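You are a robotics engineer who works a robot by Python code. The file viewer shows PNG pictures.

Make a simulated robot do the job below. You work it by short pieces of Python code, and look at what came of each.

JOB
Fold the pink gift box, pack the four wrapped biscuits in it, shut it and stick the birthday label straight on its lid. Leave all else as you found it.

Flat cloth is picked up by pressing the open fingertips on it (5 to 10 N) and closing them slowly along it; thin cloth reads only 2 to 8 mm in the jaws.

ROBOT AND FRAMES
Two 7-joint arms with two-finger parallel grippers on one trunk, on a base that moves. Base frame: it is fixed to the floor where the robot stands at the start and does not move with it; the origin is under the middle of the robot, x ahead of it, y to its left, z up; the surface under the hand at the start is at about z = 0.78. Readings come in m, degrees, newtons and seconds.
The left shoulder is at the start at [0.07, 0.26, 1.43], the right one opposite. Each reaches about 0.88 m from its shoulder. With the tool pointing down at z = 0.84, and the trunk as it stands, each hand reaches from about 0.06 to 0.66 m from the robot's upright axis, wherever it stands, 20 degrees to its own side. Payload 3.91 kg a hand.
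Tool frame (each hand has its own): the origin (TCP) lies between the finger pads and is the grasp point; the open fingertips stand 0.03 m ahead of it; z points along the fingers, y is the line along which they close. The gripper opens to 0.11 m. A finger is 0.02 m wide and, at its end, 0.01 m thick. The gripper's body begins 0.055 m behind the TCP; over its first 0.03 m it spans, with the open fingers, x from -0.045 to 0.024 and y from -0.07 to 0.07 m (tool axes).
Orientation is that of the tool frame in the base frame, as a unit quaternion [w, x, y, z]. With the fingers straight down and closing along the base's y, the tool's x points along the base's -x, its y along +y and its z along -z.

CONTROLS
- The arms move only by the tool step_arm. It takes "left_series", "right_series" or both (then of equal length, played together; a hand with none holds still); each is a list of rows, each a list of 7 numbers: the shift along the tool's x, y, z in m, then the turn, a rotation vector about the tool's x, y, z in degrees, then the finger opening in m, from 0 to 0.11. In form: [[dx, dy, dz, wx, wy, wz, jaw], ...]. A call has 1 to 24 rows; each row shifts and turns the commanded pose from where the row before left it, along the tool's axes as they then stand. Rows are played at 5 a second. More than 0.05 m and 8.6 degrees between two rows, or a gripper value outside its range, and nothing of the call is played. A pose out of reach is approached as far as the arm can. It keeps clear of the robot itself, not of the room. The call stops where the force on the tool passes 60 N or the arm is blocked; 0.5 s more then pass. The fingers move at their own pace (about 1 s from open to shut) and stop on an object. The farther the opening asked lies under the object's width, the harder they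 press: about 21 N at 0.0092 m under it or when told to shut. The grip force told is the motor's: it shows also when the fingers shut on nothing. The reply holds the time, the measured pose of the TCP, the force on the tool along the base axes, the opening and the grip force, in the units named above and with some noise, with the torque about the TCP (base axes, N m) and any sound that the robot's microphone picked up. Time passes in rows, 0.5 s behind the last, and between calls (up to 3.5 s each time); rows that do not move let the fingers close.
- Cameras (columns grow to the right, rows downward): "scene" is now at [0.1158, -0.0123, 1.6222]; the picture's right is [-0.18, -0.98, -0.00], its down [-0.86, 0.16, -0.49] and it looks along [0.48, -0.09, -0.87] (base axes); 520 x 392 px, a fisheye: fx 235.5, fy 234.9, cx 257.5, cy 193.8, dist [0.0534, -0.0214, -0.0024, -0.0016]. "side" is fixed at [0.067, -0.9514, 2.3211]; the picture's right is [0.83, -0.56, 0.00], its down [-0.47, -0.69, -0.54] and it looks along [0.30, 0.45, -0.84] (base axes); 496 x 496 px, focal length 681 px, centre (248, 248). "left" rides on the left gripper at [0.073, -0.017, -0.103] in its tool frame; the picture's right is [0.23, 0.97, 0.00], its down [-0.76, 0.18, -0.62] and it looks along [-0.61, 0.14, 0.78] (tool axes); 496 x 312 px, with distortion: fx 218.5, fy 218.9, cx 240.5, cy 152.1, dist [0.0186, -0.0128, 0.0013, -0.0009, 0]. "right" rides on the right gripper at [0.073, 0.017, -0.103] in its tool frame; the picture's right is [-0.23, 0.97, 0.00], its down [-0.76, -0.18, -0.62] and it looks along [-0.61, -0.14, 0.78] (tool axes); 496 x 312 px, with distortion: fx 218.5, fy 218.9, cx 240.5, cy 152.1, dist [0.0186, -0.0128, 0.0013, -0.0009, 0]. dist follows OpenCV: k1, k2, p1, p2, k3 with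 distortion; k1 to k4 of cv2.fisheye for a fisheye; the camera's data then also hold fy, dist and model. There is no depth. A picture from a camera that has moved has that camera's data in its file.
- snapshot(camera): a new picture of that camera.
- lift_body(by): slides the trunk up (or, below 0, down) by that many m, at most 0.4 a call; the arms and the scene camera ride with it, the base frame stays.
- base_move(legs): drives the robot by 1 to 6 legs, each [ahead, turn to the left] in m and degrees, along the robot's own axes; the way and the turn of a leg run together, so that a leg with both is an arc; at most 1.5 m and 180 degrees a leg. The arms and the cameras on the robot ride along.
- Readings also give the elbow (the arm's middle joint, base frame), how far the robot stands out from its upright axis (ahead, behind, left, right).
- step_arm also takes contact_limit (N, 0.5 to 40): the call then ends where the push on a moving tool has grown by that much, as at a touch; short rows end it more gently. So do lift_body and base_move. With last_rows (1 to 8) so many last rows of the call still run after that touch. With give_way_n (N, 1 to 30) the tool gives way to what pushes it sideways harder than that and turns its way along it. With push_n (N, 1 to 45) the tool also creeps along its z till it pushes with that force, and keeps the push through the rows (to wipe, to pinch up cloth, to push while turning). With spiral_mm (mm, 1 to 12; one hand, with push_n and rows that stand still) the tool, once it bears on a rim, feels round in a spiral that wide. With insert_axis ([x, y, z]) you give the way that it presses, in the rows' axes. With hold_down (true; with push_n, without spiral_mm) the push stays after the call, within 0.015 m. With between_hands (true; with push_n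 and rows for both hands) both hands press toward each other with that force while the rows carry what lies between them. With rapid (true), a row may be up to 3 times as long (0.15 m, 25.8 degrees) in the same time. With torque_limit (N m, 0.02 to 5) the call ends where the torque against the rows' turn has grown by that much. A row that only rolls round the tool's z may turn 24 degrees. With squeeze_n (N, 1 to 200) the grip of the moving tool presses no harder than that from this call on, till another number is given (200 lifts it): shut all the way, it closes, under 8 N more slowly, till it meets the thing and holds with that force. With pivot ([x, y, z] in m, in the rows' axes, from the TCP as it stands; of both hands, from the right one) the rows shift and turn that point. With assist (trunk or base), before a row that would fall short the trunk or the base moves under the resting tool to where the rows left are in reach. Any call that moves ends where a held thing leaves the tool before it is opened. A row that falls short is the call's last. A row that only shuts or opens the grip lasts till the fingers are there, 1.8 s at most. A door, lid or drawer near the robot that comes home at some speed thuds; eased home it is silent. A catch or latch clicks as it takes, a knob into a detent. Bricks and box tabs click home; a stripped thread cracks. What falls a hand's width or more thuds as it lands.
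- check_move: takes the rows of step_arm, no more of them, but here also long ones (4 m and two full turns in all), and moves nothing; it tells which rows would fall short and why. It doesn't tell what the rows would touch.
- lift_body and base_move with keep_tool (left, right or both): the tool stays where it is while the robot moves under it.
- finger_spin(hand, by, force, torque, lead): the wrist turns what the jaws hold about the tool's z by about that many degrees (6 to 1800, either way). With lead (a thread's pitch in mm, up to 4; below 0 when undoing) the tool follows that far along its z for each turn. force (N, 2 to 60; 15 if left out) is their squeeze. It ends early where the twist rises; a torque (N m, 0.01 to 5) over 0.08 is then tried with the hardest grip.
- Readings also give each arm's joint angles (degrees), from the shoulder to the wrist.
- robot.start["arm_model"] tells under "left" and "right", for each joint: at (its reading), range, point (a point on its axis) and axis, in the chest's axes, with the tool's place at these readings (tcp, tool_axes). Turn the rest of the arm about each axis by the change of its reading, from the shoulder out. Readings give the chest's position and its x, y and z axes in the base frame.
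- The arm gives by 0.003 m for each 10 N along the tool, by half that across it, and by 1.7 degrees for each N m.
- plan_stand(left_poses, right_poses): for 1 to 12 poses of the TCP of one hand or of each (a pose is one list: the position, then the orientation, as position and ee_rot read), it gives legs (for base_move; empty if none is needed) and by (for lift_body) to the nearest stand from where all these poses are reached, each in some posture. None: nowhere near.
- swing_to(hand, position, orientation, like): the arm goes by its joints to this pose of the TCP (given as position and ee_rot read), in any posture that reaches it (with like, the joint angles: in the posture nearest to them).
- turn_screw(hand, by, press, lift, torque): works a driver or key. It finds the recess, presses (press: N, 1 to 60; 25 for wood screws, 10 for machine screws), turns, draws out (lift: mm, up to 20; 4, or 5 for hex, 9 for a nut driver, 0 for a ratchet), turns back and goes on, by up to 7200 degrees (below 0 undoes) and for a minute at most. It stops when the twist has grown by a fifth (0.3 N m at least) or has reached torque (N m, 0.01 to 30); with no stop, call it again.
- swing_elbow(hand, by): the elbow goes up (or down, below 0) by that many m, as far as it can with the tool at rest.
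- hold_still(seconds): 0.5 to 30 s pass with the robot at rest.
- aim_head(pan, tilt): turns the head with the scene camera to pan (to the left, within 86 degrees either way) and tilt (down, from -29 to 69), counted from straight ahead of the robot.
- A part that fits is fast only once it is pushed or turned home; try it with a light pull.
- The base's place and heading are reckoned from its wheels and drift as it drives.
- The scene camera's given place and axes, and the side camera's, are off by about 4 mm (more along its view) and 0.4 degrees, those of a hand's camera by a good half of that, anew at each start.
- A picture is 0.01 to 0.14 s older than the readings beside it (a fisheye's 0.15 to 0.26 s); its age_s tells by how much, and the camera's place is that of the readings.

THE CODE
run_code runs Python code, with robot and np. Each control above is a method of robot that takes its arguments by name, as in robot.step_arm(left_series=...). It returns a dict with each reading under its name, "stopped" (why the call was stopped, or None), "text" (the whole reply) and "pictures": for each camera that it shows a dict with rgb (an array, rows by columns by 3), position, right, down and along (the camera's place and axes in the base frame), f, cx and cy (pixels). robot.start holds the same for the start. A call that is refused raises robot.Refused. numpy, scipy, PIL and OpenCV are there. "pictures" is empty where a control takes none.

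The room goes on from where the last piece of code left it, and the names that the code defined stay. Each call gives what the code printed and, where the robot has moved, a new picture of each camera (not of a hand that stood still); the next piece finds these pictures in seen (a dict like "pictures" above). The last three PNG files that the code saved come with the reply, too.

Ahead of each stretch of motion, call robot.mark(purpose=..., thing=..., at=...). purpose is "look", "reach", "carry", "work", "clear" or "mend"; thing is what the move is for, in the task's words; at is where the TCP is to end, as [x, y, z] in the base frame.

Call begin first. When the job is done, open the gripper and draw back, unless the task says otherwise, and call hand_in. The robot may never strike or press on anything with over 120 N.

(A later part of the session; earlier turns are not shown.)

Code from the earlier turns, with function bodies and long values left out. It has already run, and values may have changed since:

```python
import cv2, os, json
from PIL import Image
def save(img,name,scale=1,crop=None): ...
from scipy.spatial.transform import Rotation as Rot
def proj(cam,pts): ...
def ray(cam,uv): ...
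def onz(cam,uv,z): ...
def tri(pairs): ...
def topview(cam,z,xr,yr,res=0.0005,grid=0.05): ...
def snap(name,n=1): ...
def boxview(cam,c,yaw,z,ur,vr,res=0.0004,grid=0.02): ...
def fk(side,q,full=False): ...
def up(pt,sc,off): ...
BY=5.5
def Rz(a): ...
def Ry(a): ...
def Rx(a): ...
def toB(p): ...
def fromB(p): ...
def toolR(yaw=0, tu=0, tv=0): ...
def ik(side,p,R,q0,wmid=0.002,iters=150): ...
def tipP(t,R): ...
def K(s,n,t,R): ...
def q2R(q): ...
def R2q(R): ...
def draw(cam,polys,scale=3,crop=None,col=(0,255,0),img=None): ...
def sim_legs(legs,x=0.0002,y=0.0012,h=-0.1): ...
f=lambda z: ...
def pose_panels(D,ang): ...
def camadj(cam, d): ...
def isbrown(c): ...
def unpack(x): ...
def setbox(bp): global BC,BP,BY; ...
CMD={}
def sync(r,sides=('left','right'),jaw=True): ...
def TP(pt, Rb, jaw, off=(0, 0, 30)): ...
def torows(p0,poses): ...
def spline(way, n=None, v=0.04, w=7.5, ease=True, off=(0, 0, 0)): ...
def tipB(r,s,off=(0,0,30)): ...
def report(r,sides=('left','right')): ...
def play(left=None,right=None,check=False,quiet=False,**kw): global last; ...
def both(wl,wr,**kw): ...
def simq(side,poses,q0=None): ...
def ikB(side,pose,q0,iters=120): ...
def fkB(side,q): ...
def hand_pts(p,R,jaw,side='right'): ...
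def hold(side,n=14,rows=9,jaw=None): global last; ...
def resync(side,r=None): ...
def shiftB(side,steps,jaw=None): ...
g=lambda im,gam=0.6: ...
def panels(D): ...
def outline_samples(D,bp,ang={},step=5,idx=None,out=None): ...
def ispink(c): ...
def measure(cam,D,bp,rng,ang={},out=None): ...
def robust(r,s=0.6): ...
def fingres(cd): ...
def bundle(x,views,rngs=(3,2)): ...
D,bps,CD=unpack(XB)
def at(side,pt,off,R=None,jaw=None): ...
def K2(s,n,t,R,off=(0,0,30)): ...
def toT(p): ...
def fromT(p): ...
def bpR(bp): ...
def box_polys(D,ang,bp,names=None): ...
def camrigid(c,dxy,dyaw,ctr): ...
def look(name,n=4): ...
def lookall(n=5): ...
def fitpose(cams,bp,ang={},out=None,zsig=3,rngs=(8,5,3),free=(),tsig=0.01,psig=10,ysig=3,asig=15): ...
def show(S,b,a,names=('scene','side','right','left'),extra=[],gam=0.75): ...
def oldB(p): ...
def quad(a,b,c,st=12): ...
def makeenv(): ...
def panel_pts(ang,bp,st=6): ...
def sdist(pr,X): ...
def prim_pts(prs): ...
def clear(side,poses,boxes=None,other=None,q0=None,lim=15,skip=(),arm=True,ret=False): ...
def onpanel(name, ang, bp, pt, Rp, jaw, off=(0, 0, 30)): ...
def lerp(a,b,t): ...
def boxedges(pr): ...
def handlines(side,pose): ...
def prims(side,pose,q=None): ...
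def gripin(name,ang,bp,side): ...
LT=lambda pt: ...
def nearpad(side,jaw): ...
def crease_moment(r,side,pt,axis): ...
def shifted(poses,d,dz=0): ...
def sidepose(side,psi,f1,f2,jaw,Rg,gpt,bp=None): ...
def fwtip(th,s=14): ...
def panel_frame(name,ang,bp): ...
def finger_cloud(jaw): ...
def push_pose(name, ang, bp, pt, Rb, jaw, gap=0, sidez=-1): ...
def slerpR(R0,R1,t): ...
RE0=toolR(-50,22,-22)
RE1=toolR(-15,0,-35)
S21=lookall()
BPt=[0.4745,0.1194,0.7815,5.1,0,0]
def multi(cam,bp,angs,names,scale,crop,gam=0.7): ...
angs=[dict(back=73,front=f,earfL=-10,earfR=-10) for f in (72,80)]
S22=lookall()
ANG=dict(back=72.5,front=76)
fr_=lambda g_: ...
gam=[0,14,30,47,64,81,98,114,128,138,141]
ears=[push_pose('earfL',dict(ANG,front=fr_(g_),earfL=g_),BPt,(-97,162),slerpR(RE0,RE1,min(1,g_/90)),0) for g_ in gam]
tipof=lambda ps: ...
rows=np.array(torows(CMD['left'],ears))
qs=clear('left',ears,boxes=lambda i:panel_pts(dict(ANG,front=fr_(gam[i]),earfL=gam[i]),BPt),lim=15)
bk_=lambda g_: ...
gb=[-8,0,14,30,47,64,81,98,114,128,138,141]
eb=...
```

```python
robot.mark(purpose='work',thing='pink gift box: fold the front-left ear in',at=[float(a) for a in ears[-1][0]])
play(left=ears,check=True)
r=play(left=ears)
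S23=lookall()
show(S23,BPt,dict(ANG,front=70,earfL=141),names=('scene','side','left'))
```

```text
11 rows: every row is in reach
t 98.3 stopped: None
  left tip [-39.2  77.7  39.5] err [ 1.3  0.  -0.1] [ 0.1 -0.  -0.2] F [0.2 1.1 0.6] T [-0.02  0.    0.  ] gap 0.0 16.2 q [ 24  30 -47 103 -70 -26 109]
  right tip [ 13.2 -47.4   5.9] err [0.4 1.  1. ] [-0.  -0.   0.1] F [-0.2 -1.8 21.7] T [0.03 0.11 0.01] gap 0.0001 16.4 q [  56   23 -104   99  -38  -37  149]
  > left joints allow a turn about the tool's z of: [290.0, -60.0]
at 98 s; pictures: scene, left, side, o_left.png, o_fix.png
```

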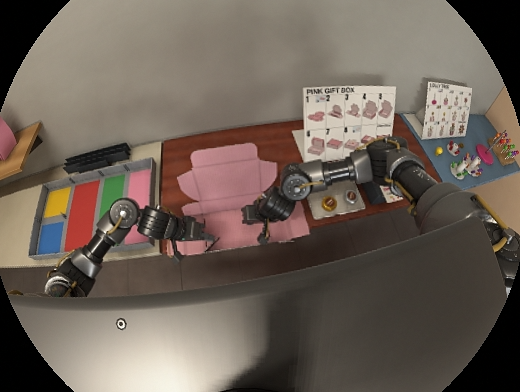

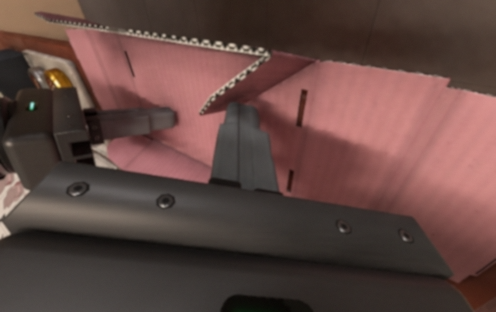

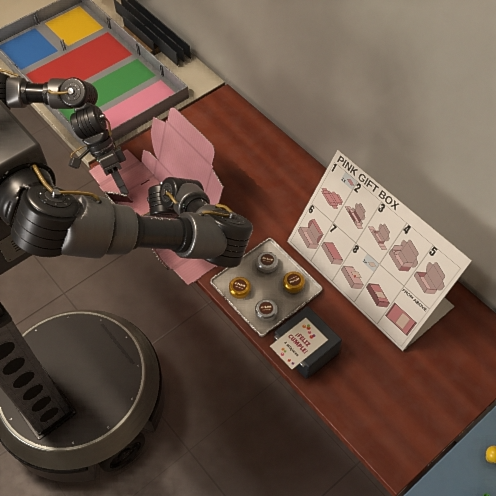

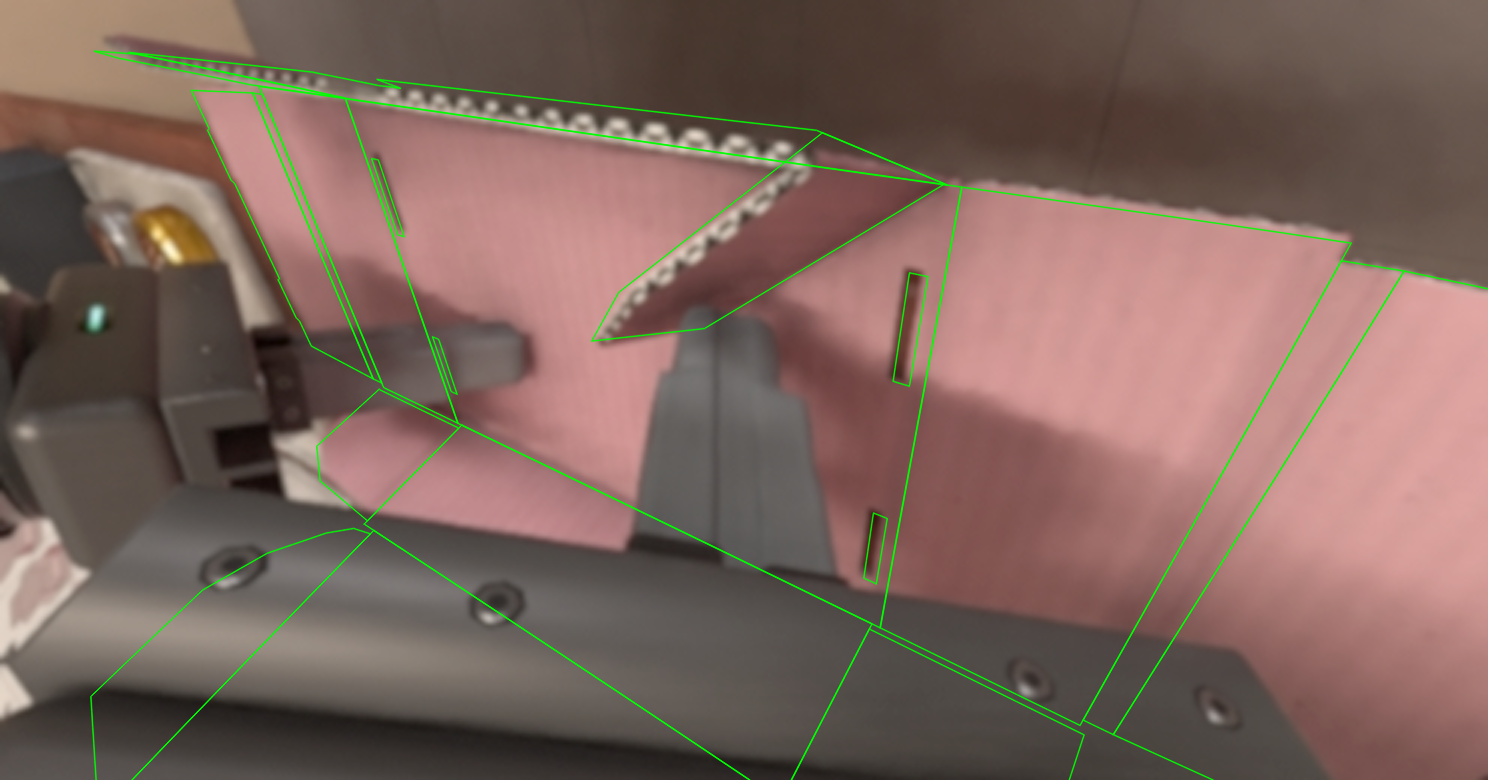

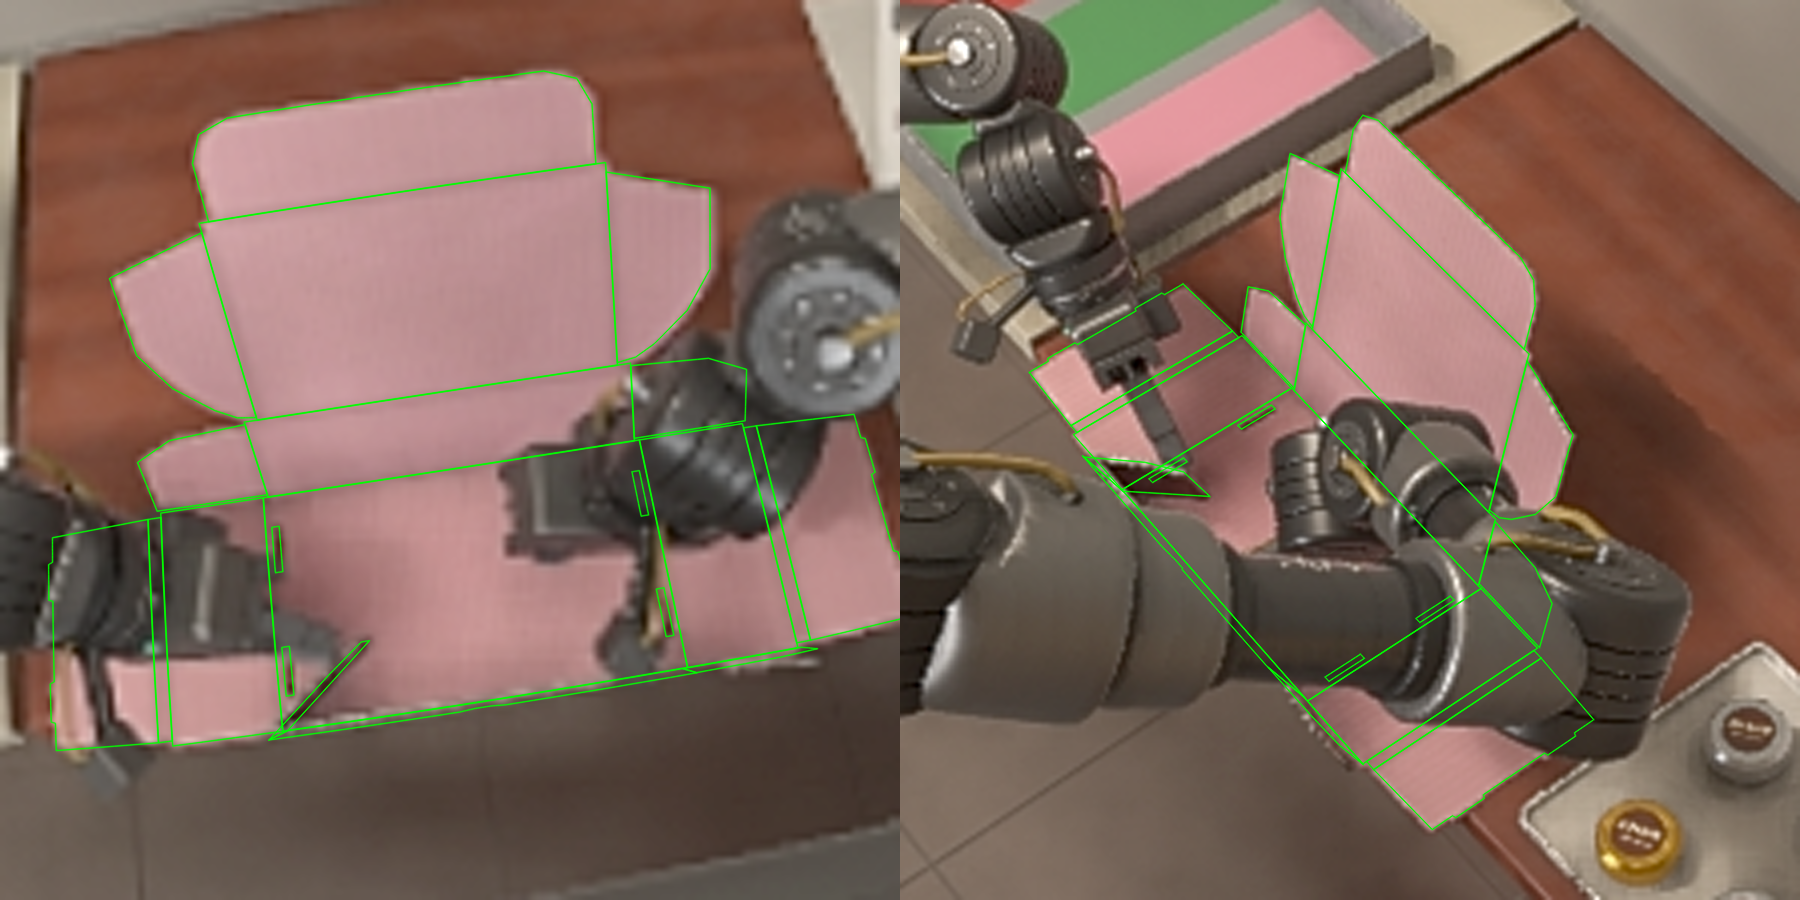

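```python
Ra,Rb_=toolR(-5,0,-40),toolR(-5,0,-40)
gb=[0,14,30,47,64,81,98,114,128,138,141]
bk_=lambda g_: float(np.interp(g_,[0,20,60,90,141],[73,77,75,73,71]))
eb=[push_pose('earbL',dict(ANG,back=bk_(g_),earbL=g_),BPt,(97,162),Ra,0) for g_ in gb]
pre=push_pose('earbL',dict(ANG),BPt,(99,166),Ra,0,gap=9)
print(tipof(pre))
way=[CMD['left'],TP((-18,112,42),toolR(-13,0,-35),0),TP((20,165,48),toolR(-10,0,-35),0),TP((72,192,50),toolR(-7,0,-35),0),TP((102,186,38),toolR(-5,0,-37),0),pre]
tr=spline(way,v=0.036,off=(0,0,30),ease=(1,0))
print(len(tr),[tipof(p).round(0) for p in tr])
qs=clear('left',tr,boxes=panel_pts(dict(ANG,earfL=77),BPt),lim=20)
qs=clear('left',eb,boxes=lambda i:panel_pts(dict(ANG,back=bk_(gb[i]),earbL=gb[i],earfL=77),BPt),lim=20,q0=qs[-1][0])
dense=spline(way,n=40,off=(0,0,30),ease=False)
clear('left',dense,boxes=panel_pts(dict(ANG,earfL=77),BPt),lim=20,arm=False)
play(left=tr+eb,check=True)
```

```text
[108.91312627 166.          18.22446717]
7 [array([-32.,  91.,  40.]), array([-15., 117.,  42.]), array([  5., 148.,  46.]), array([ 29., 173.,  49.]), array([ 63., 191.,  50.]), array([ 98., 188.,  42.]), array([109., 166.,  18.])]
left 7 rows; near: F+/earfL -6@0, f+/earfL -5@1, f-/earfL -3@1, F-/earfL 1@1, f-/earbL 4@5, F-/earbL 8@6, f+/earbL 11@5, f+/table 12@6, F+/earbL 13@6, f-/table 18@6
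   q end [ 47  31 -68  63 -58   9 101] min margin 18 max err 0.0000
left 11 rows; near: F-/earbL -0@0, f-/earbL 1@5, f+/earbL 3@10, F+/earbL 4@0, f+/table 13@0, body/dustL 16@2, f+/outL 17@1, f+/stripL 18@1, f-/table 19@0
   q end [ 41  32 -67  87 -54  -7 117] min margin 27 max err 0.0000
left 40 rows; near: F+/earfL -8@3, f+/earfL -5@6, f-/earfL -4@8, F-/earfL -3@6, f-/earbL 4@33, F-/earbL 8@39, f+/earbL 11@33, f+/table 12@39, F+/earbL 13@39, f-/table 18@39
18 rows: every row is in reach
at 98 s; pictures: scene, side
```

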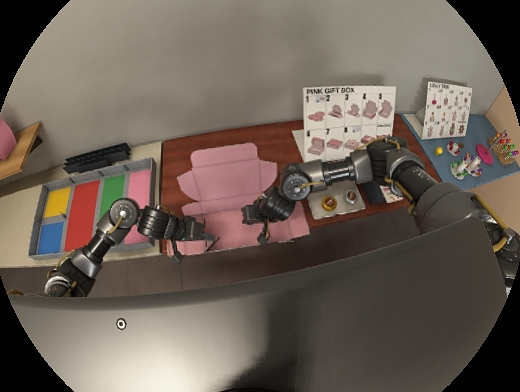

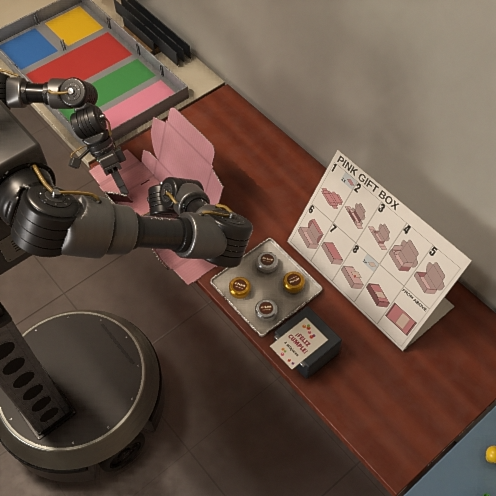

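```python
way=[CMD['left'],TP((-16,112,42),toolR(-13,0,-35),0),TP((20,166,50),toolR(-10,0,-35),0),TP((70,199,56),toolR(-7,0,-35),0),TP((106,194,42),toolR(-5,0,-36),0),pre]
tr=spline(way,n=9,off=(0,0,30),ease=(1,1))
dense=spline(way,n=40,off=(0,0,30),ease=False)
clear('left',dense,boxes=panel_pts(dict(ANG,earfL=77),BPt),lim=20,arm=False)
rows=np.array(torows(CMD['left'],tr+eb)); print(np.linalg.norm(rows[:,:3],axis=1).round(3))
robot.mark(purpose='work',thing='pink gift box: fold the back-left ear in',at=[float(a) for a in eb[-1][0]])
r=play(left=tr+eb)
S24=lookall()
show(S24,BPt,dict(ANG,back=72,earfL=77,earbL=141),names=('scene','side','left'))
```

```text
left 40 rows; near: F+/earfL -7@4, f-/earfL -4@7, f+/earfL -4@6, F-/earfL -2@6, F-/earbL 8@39, f-/earbL 12@39, f+/table 12@39, F+/earbL 13@39, f+/earbL 15@39, f-/table 18@39
[0.015 0.028 0.034 0.033 0.036 0.031 0.032 0.022 0.013 0.01  0.018 0.019
 0.016 0.017 0.018 0.015 0.014 0.013 0.01  0.003]
t 102.7 stopped: None
  left tip [40.7 77.1 38.8] err [ 0.1  0.3 -0.1] [-0.1  0.2 -0.2] F [ 0.5 -0.1  0.1] T [-0.03 -0.01 -0.02] gap 0.0 16.3 q [ 32  26 -47  84 -67 -15 109]
  right tip [ 13.2 -47.4   5.9] err [0.4 1.  1. ] [-0.  -0.   0.1] F [-0.4 -2.2 21.3] T [ 0.07  0.1  -0.02] gap 0.0001 16.6 q [  56   23 -104   99  -38  -37  149]
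  > left joints allow a turn about the tool's z of: [320.0, -70.0]
at 103 s; pictures: scene, left, side, o_left.png, o_fix.png
```

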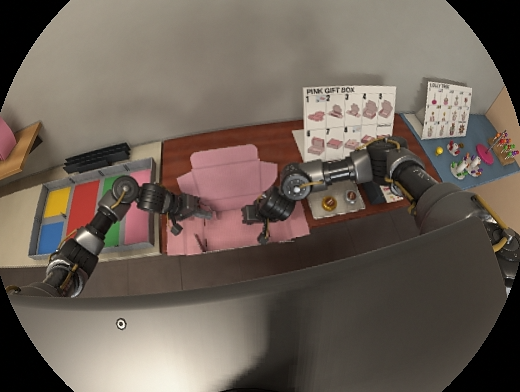

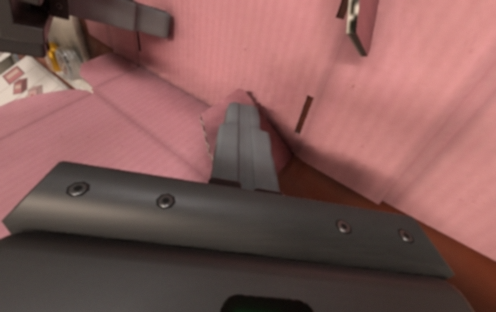

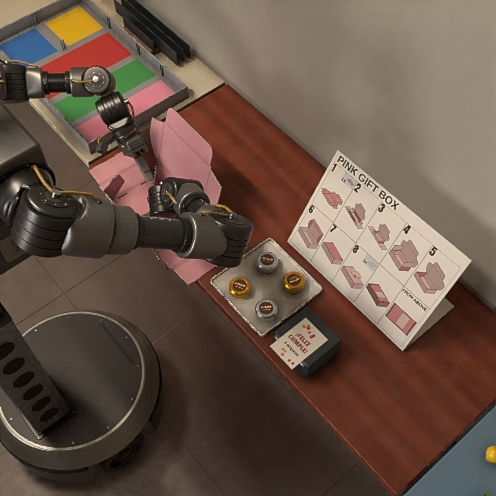

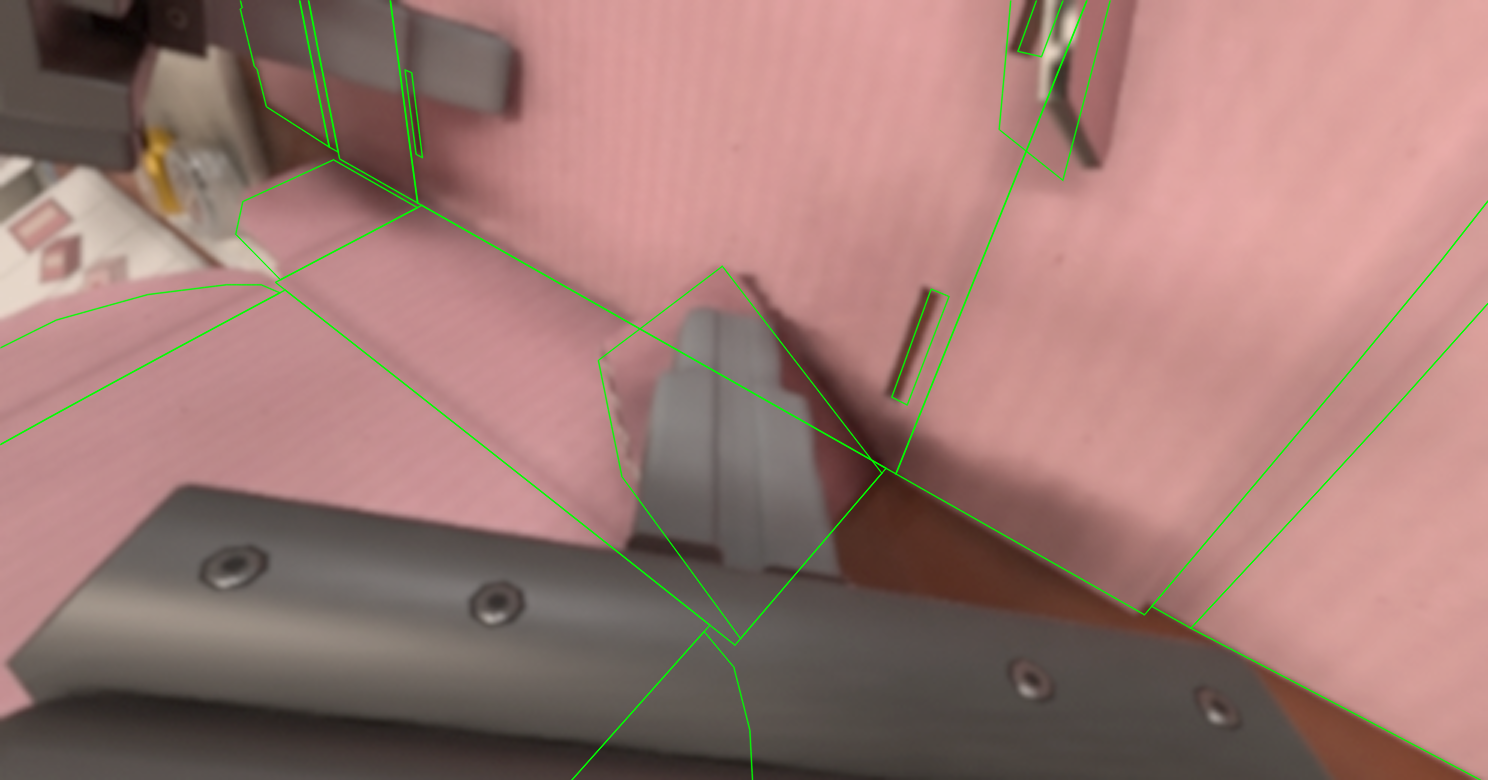

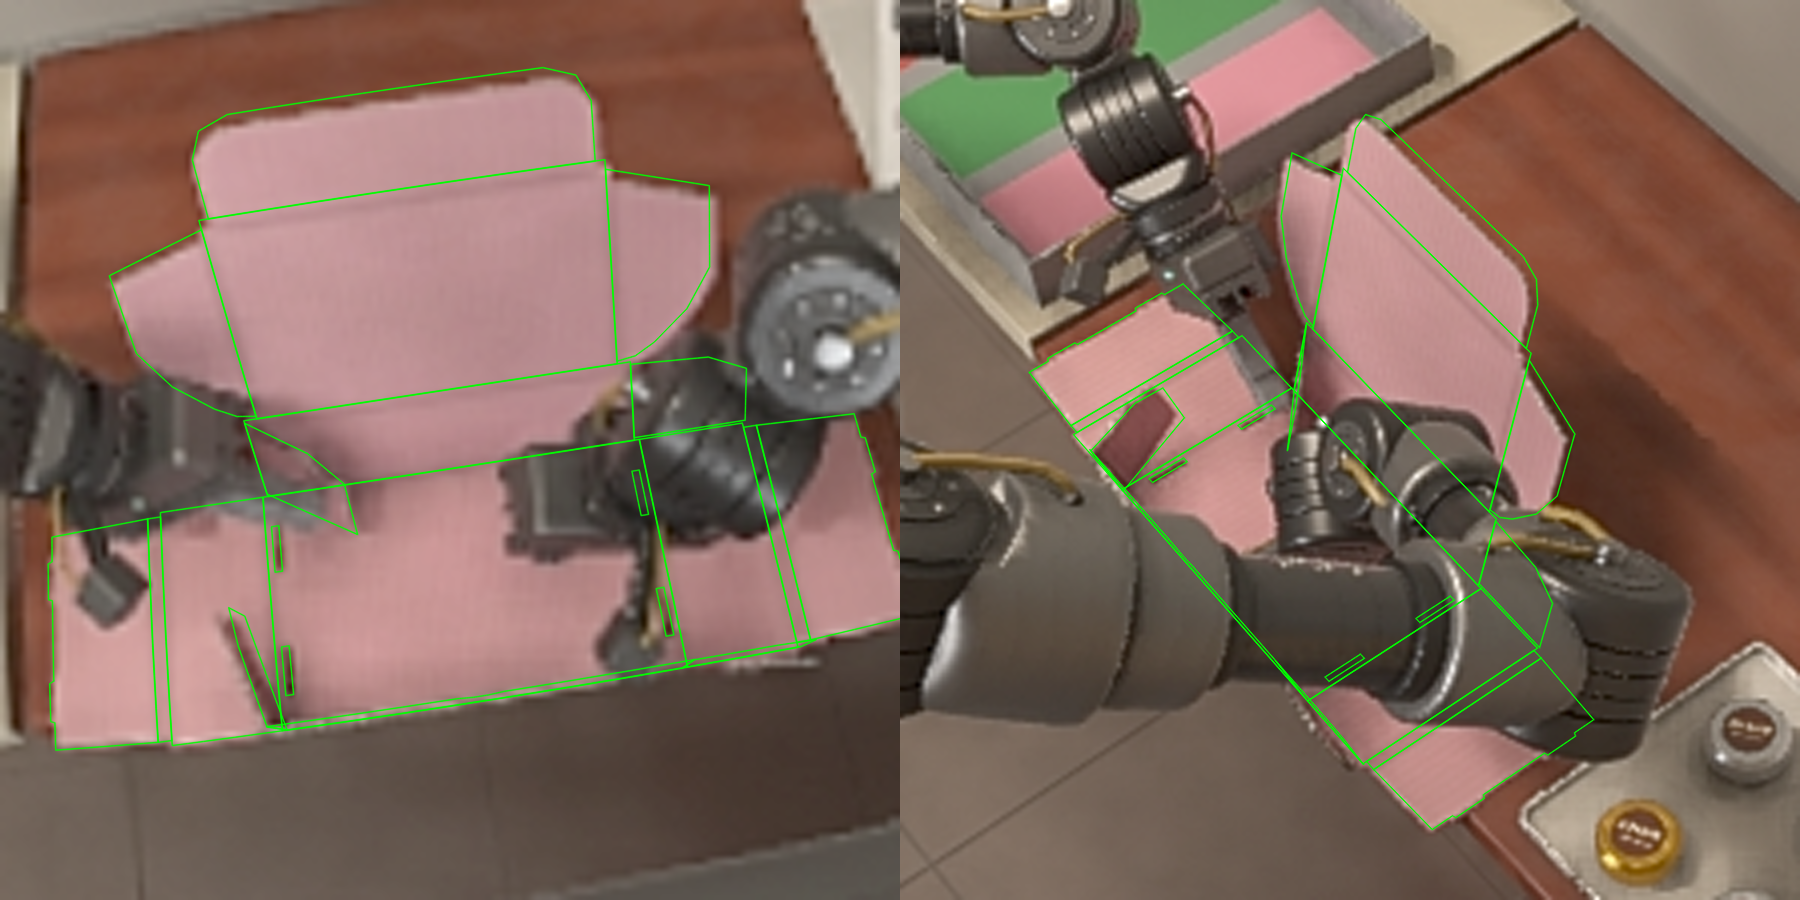

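```python
ANG=dict(back=73.5,front=76.5,earfL=71,earbL=69)
for v in (150,226,-226):
    p=fromB(np.array([-50,v,0])/1000); print(v,'T coords',np.round(toT(p),1))
RGL=toolR(90,90); GPL=(-51,226,1.5-1.5)
pg=sidepose('left',0,0,0,24,RGL,GPL); print('grasp',pg[0],tipof(pg),np.round(Rz(BY).T@pg[1],2))
R0=CMD['left'][1]; Rb0=Rz(BY).T@R0
print('turn',np.degrees(Rot.from_matrix(R0.T@pg[1]).as_rotvec()))
way=[CMD['left'],TP((22,112,62),slerpR(Rb0,RGL,0.04),0),TP((-15,170,92),slerpR(Rb0,RGL,0.25),4),TP((-70,220,70),slerpR(Rb0,RGL,0.65),16),TP((-92,226,14),slerpR(Rb0,RGL,0.95),24),TP((-84,226,1.5),RGL,24)]
tr=spline(way,off=(0,0,30))
qs=clear('left',tr,boxes=panel_pts(ANG,BPt),lim=25)
for q in qs: print(np.round(q[0]).astype(int),end=' ')
print()
play(left=tr,check=True)
def sideseq(side,keys,Rg,gpt,jaw=0,bp=None):
    return [sidepose(side,a,b,c,jaw,Rg,gpt,bp) for a,b,c in keys]
keys=[(0,t*0.52,t*0.48) for t in np.linspace(0,155,20)]+[(6,73,65),(14,66,58),(24,59,53),(35,54,49),(46,50,45),(57,47,42),(67,44,39),(75,42,37)]
sq=sideseq('left',keys,RGL,GPL)
angs=[dict(ANG,outL=a,stripL=b,inL=c) for a,b,c in keys]
q2=clear('left',sq,boxes=lambda i:panel_pts(angs[i],BPt),lim=25,q0=qs[-1][0],skip=('inL',))
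for q in q2[::3]: print(np.round(q[0]).astype(int),end=' ')
```

```text
150 T coords [ -4.  164.1   0. ]
226 T coords [ -2.4 240.1   0. ]
-226 T coords [ -11.8 -211.8    0. ]
grasp [0.37373056 0.33730484 0.7815    ] [-51.  226.    1.5] [[ 0. -0.  1.]
 [-1.  0. -0.]
 [-0. -1. -0.]]
turn [ 35.54611504 -85.81591303 -42.89020098]
left 16 rows; near: F+/earbL 0@0, f+/earbL 5@1, f-/earbL 13@1, F-/earbL 16@0, f+/inL 20@15, f-/inL 21@15, f+/earfL 23@2, f-/earfL 25@2
   q end [-28  10 -27  80  34  36 107] min margin 20 max err 0.0000
[ 32  31 -50  89 -64 -13 112] [ 29  37 -49  97 -61 -12 116] [ 23  43 -46 105 -53 -12 117] [ 14  48 -42 111 -44 -13 117] [  4  50 -38 115 -33 -12 114] [ -5  51 -35 116 -22 -11 110] [-13  50 -32 116 -12  -9 106] [-20  48 -31 115  -3  -5 102] [-25  44 -31 114   4   0  99] [-29  40 -31 111  11   5  98] [-31  35 -31 108  17  10  97] [-32  30 -32 103  22  16  98] [-32  24 -31  96  27  23 100] [-31  17 -30  89  31  30 103] [-29  12 -28  83  33  34 105] [-28  10 -27  80  34  36 107] 
16 rows: every row is in reach
left 28 rows; near: f-/earfL 2@24, F-/earfL 2@24, F-/front 3@25, f+/table 4@0, f-/table 4@0, F-/outL 6@19, f+/earfL 10@19, f-/front 12@25, f-/outL 13@19, F+/earfL 15@19, F-/base 18@19, F+/front 18@19, f+/front 20@19, F+/outL 22@19, f+/outL 22@19
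   q end [-21   6 -52  93  52  19 -61] min margin 29 max err 0.0000
[-25   9 -26  79  33  34 106] [-24  13 -33  84  40  29  84] [-23  15 -40  87  46  24  59] [-22  16 -45  89  50  22  34] [-21  15 -48  89  52  21   8] [-20  12 -49  86  54  22 -16] [-19  10 -50  82  55  24 -40] [-22  10 -47  88  50  22 -36] [-22  10 -49  95  51  19 -45] [-21   6 -52  93  52  19 -61]
at 103 s; pictures: scene, side
```

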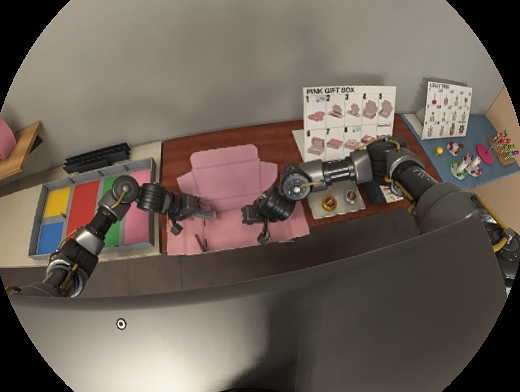

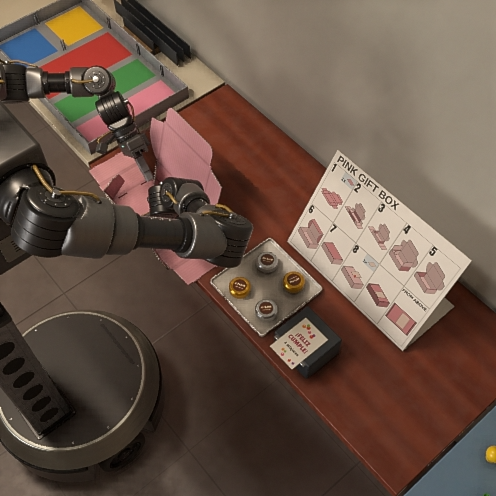

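```python
robot.mark(purpose='reach',thing='pink gift box: left side flap',at=[float(a) for a in pg[0]])
r=play(left=tr)
S25=lookall()
show(S25,BPt,ANG,names=('scene','side','left'),extra=[fromT(np.array([[0,100,0],[0,300,0.]]))])
Image.fromarray(g(S25['left']['rgb'],0.75)).resize((1488,936),Image.BICUBIC).save('raw_left.png')
```

```text
t 106.6 stopped: None
  left tip [-85.  226.8   1.4] err [-1.   0.8  0. ] [-0.3  0.2 -0. ] F [-0.5  0.   0.5] T [-0.02  0.    0.01] gap 0.0238 0.1 q [-31   3 -12  82  14  39  95]
  right tip [ 13.2 -47.4   5.9] err [0.4 1.  1. ] [-0.  -0.   0.1] F [-1.4 -1.6 21.5] T [0.05 0.06 0.01] gap 0.0001 16.6 q [  56   23 -104   99  -38  -37  148]
  > left joints allow a turn about the tool's z of: [300.0, -90.0]
at 107 s; pictures: scene, left, side, o_left.png, o_fix.png, raw_left.png
```

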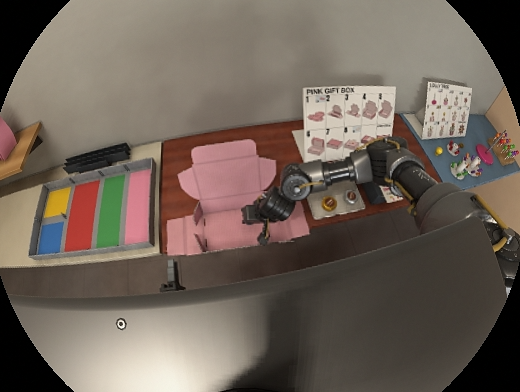

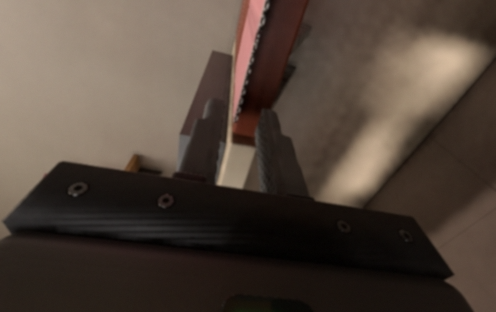

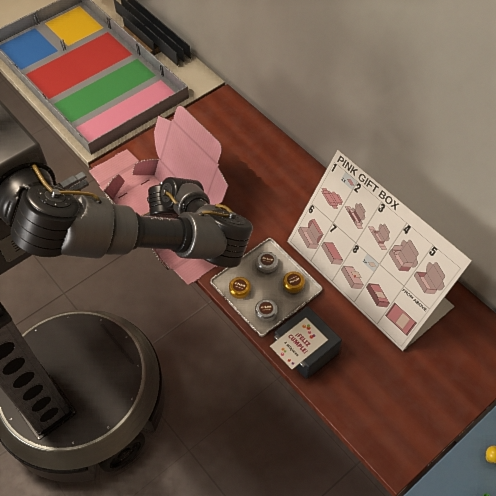

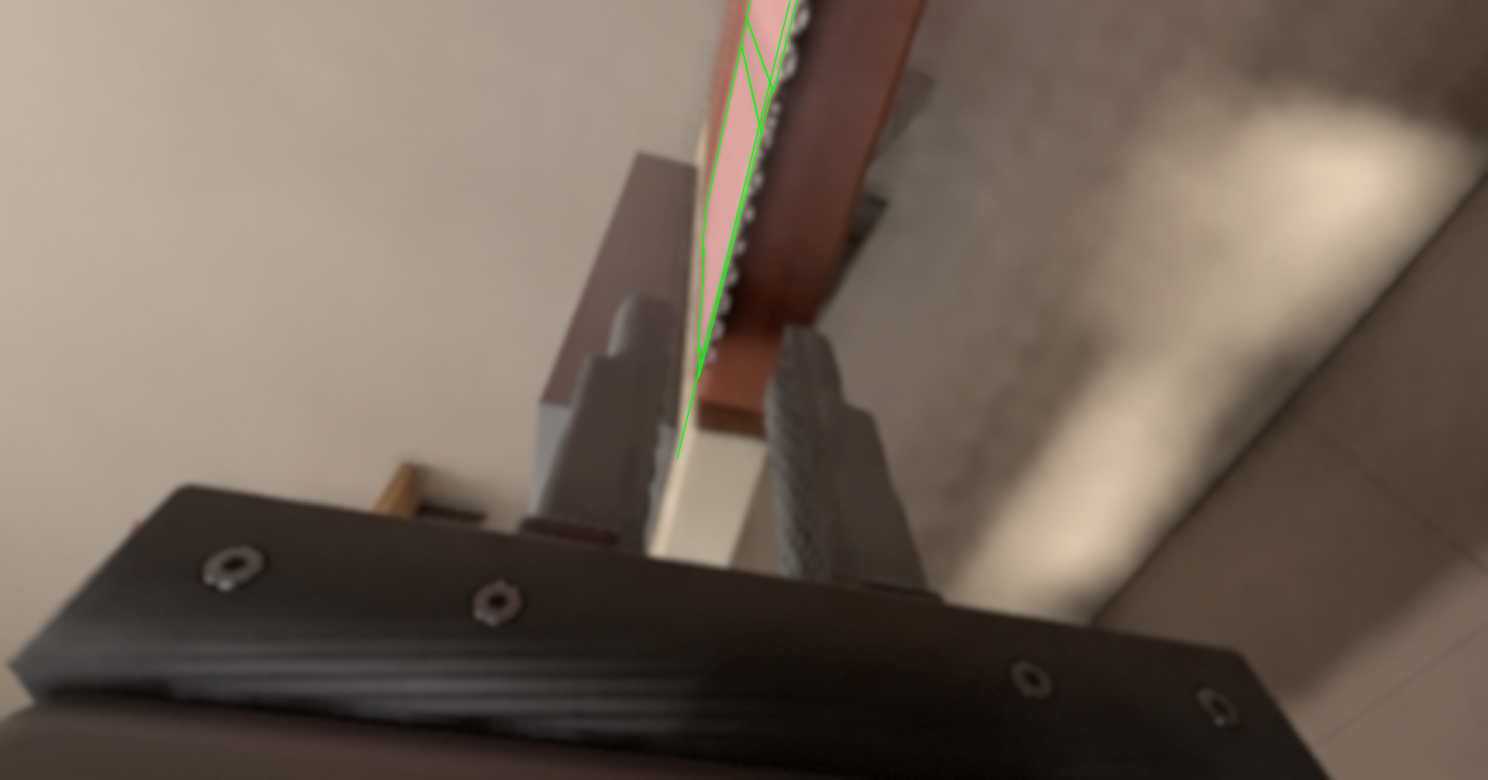

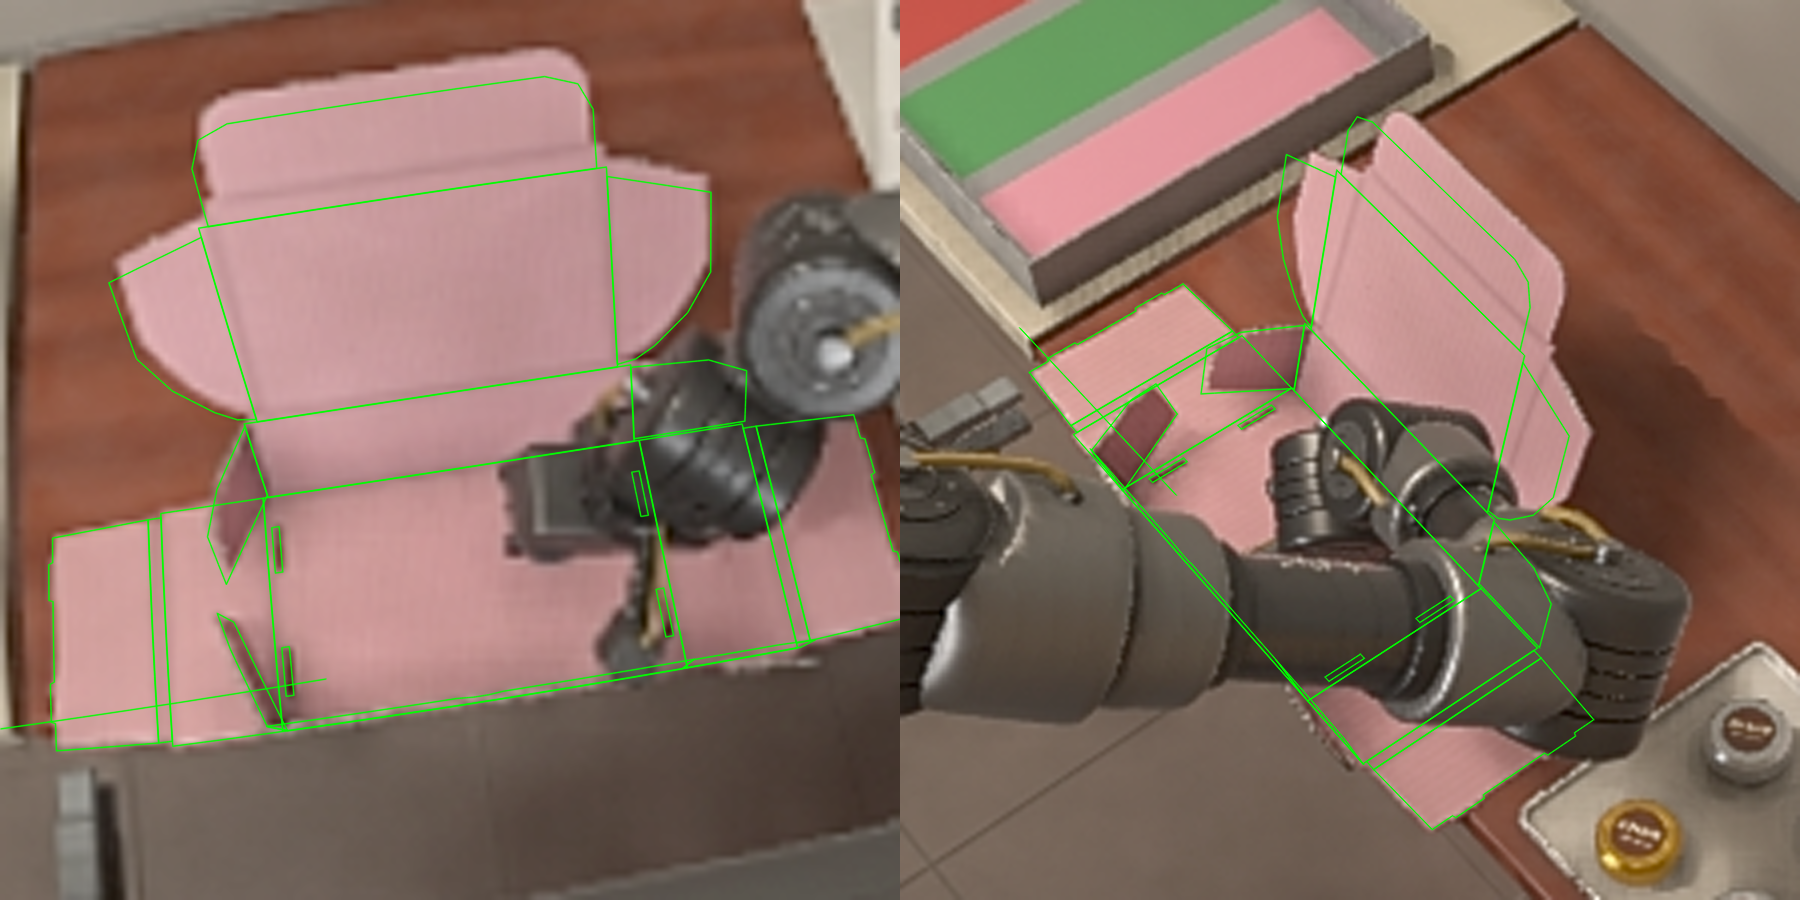

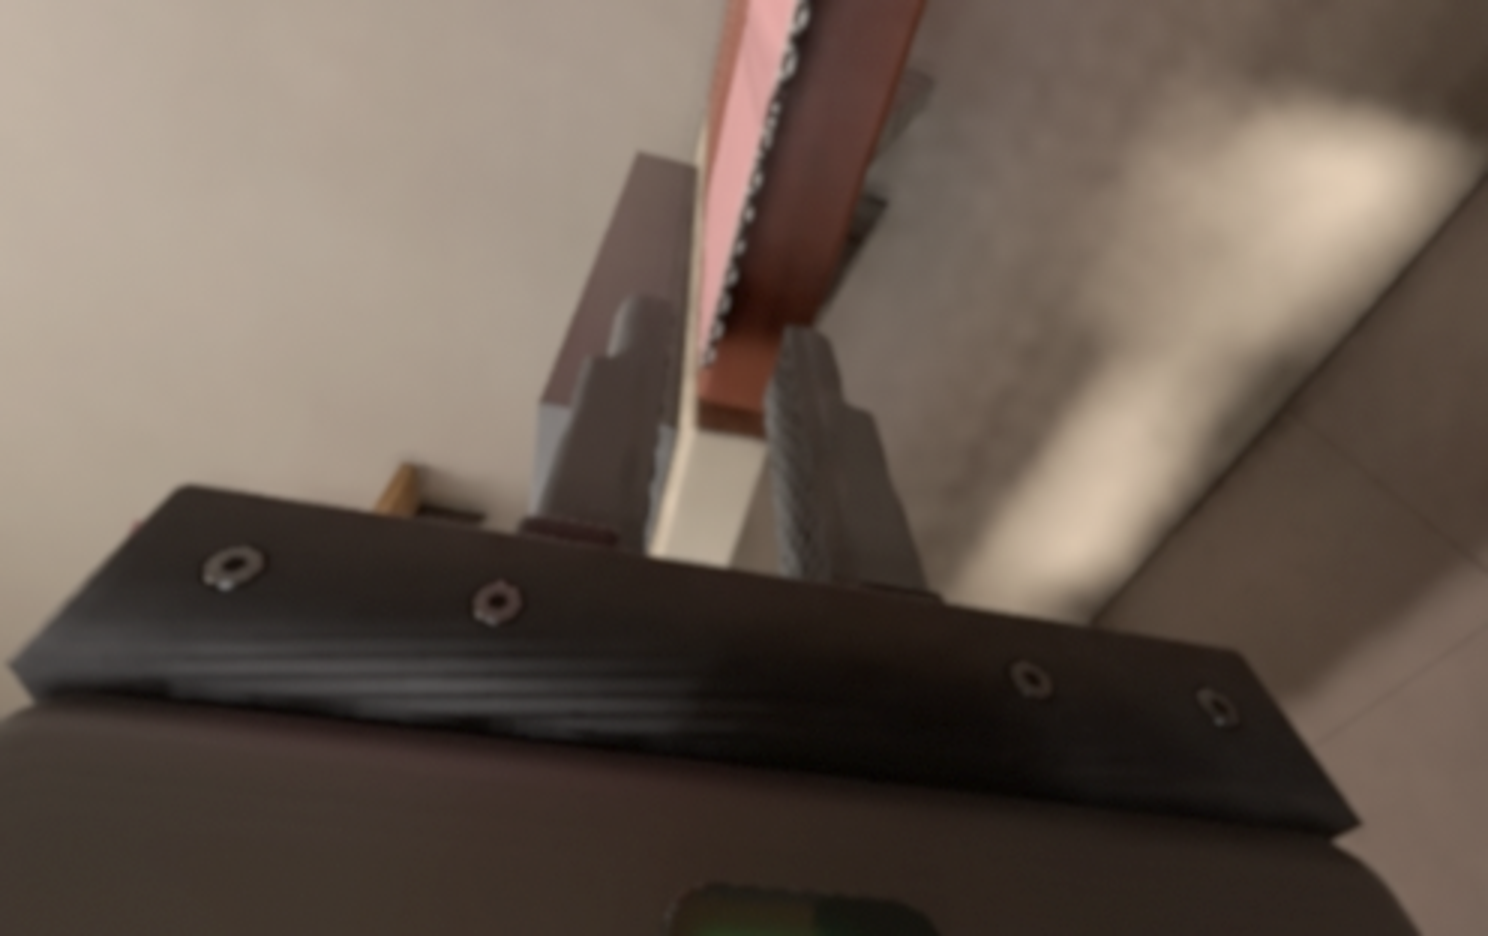

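```python
GPL=(-51,226,-0.8)
pg=sidepose('left',0,0,0,16,RGL,GPL)
ap=spline([CMD['left'],pg],n=4)
ap=ap+[(pg[0],pg[1],0.016),(pg[0],pg[1],0.0),(pg[0],pg[1],0.0),(pg[0],pg[1],0.0)]
r=play(left=ap,squeeze_n=21)
S26=lookall()
show(S26,BPt,dict(ANG,back=69),names=('scene','side','left'))
```

```text
t 108.9 stopped: None
  left tip [-50.8 225.9   0.9] err [ 0.2 -0.1  0.1] [-0.1 -0.2 -0.1] F [-1.4  0.   5.3] T [ 0.03 -0.08 -0.03] gap 0.0017 21.4 q [-27   3 -12  80  13  37  95]
  right tip [ 13.2 -47.4   6. ] err [0.4 1.  1. ] [ 0.1 -0.   0. ] F [-0.5 -1.5 21.9] T [ 0.05  0.07 -0.02] gap 0.0001 16.9 q [  56   23 -104   99  -38  -37  148]
  > left joints allow a turn about the tool's z of: [300.0, -90.0]
at 109 s; pictures: scene, left, side, o_left.png, o_fix.png
```

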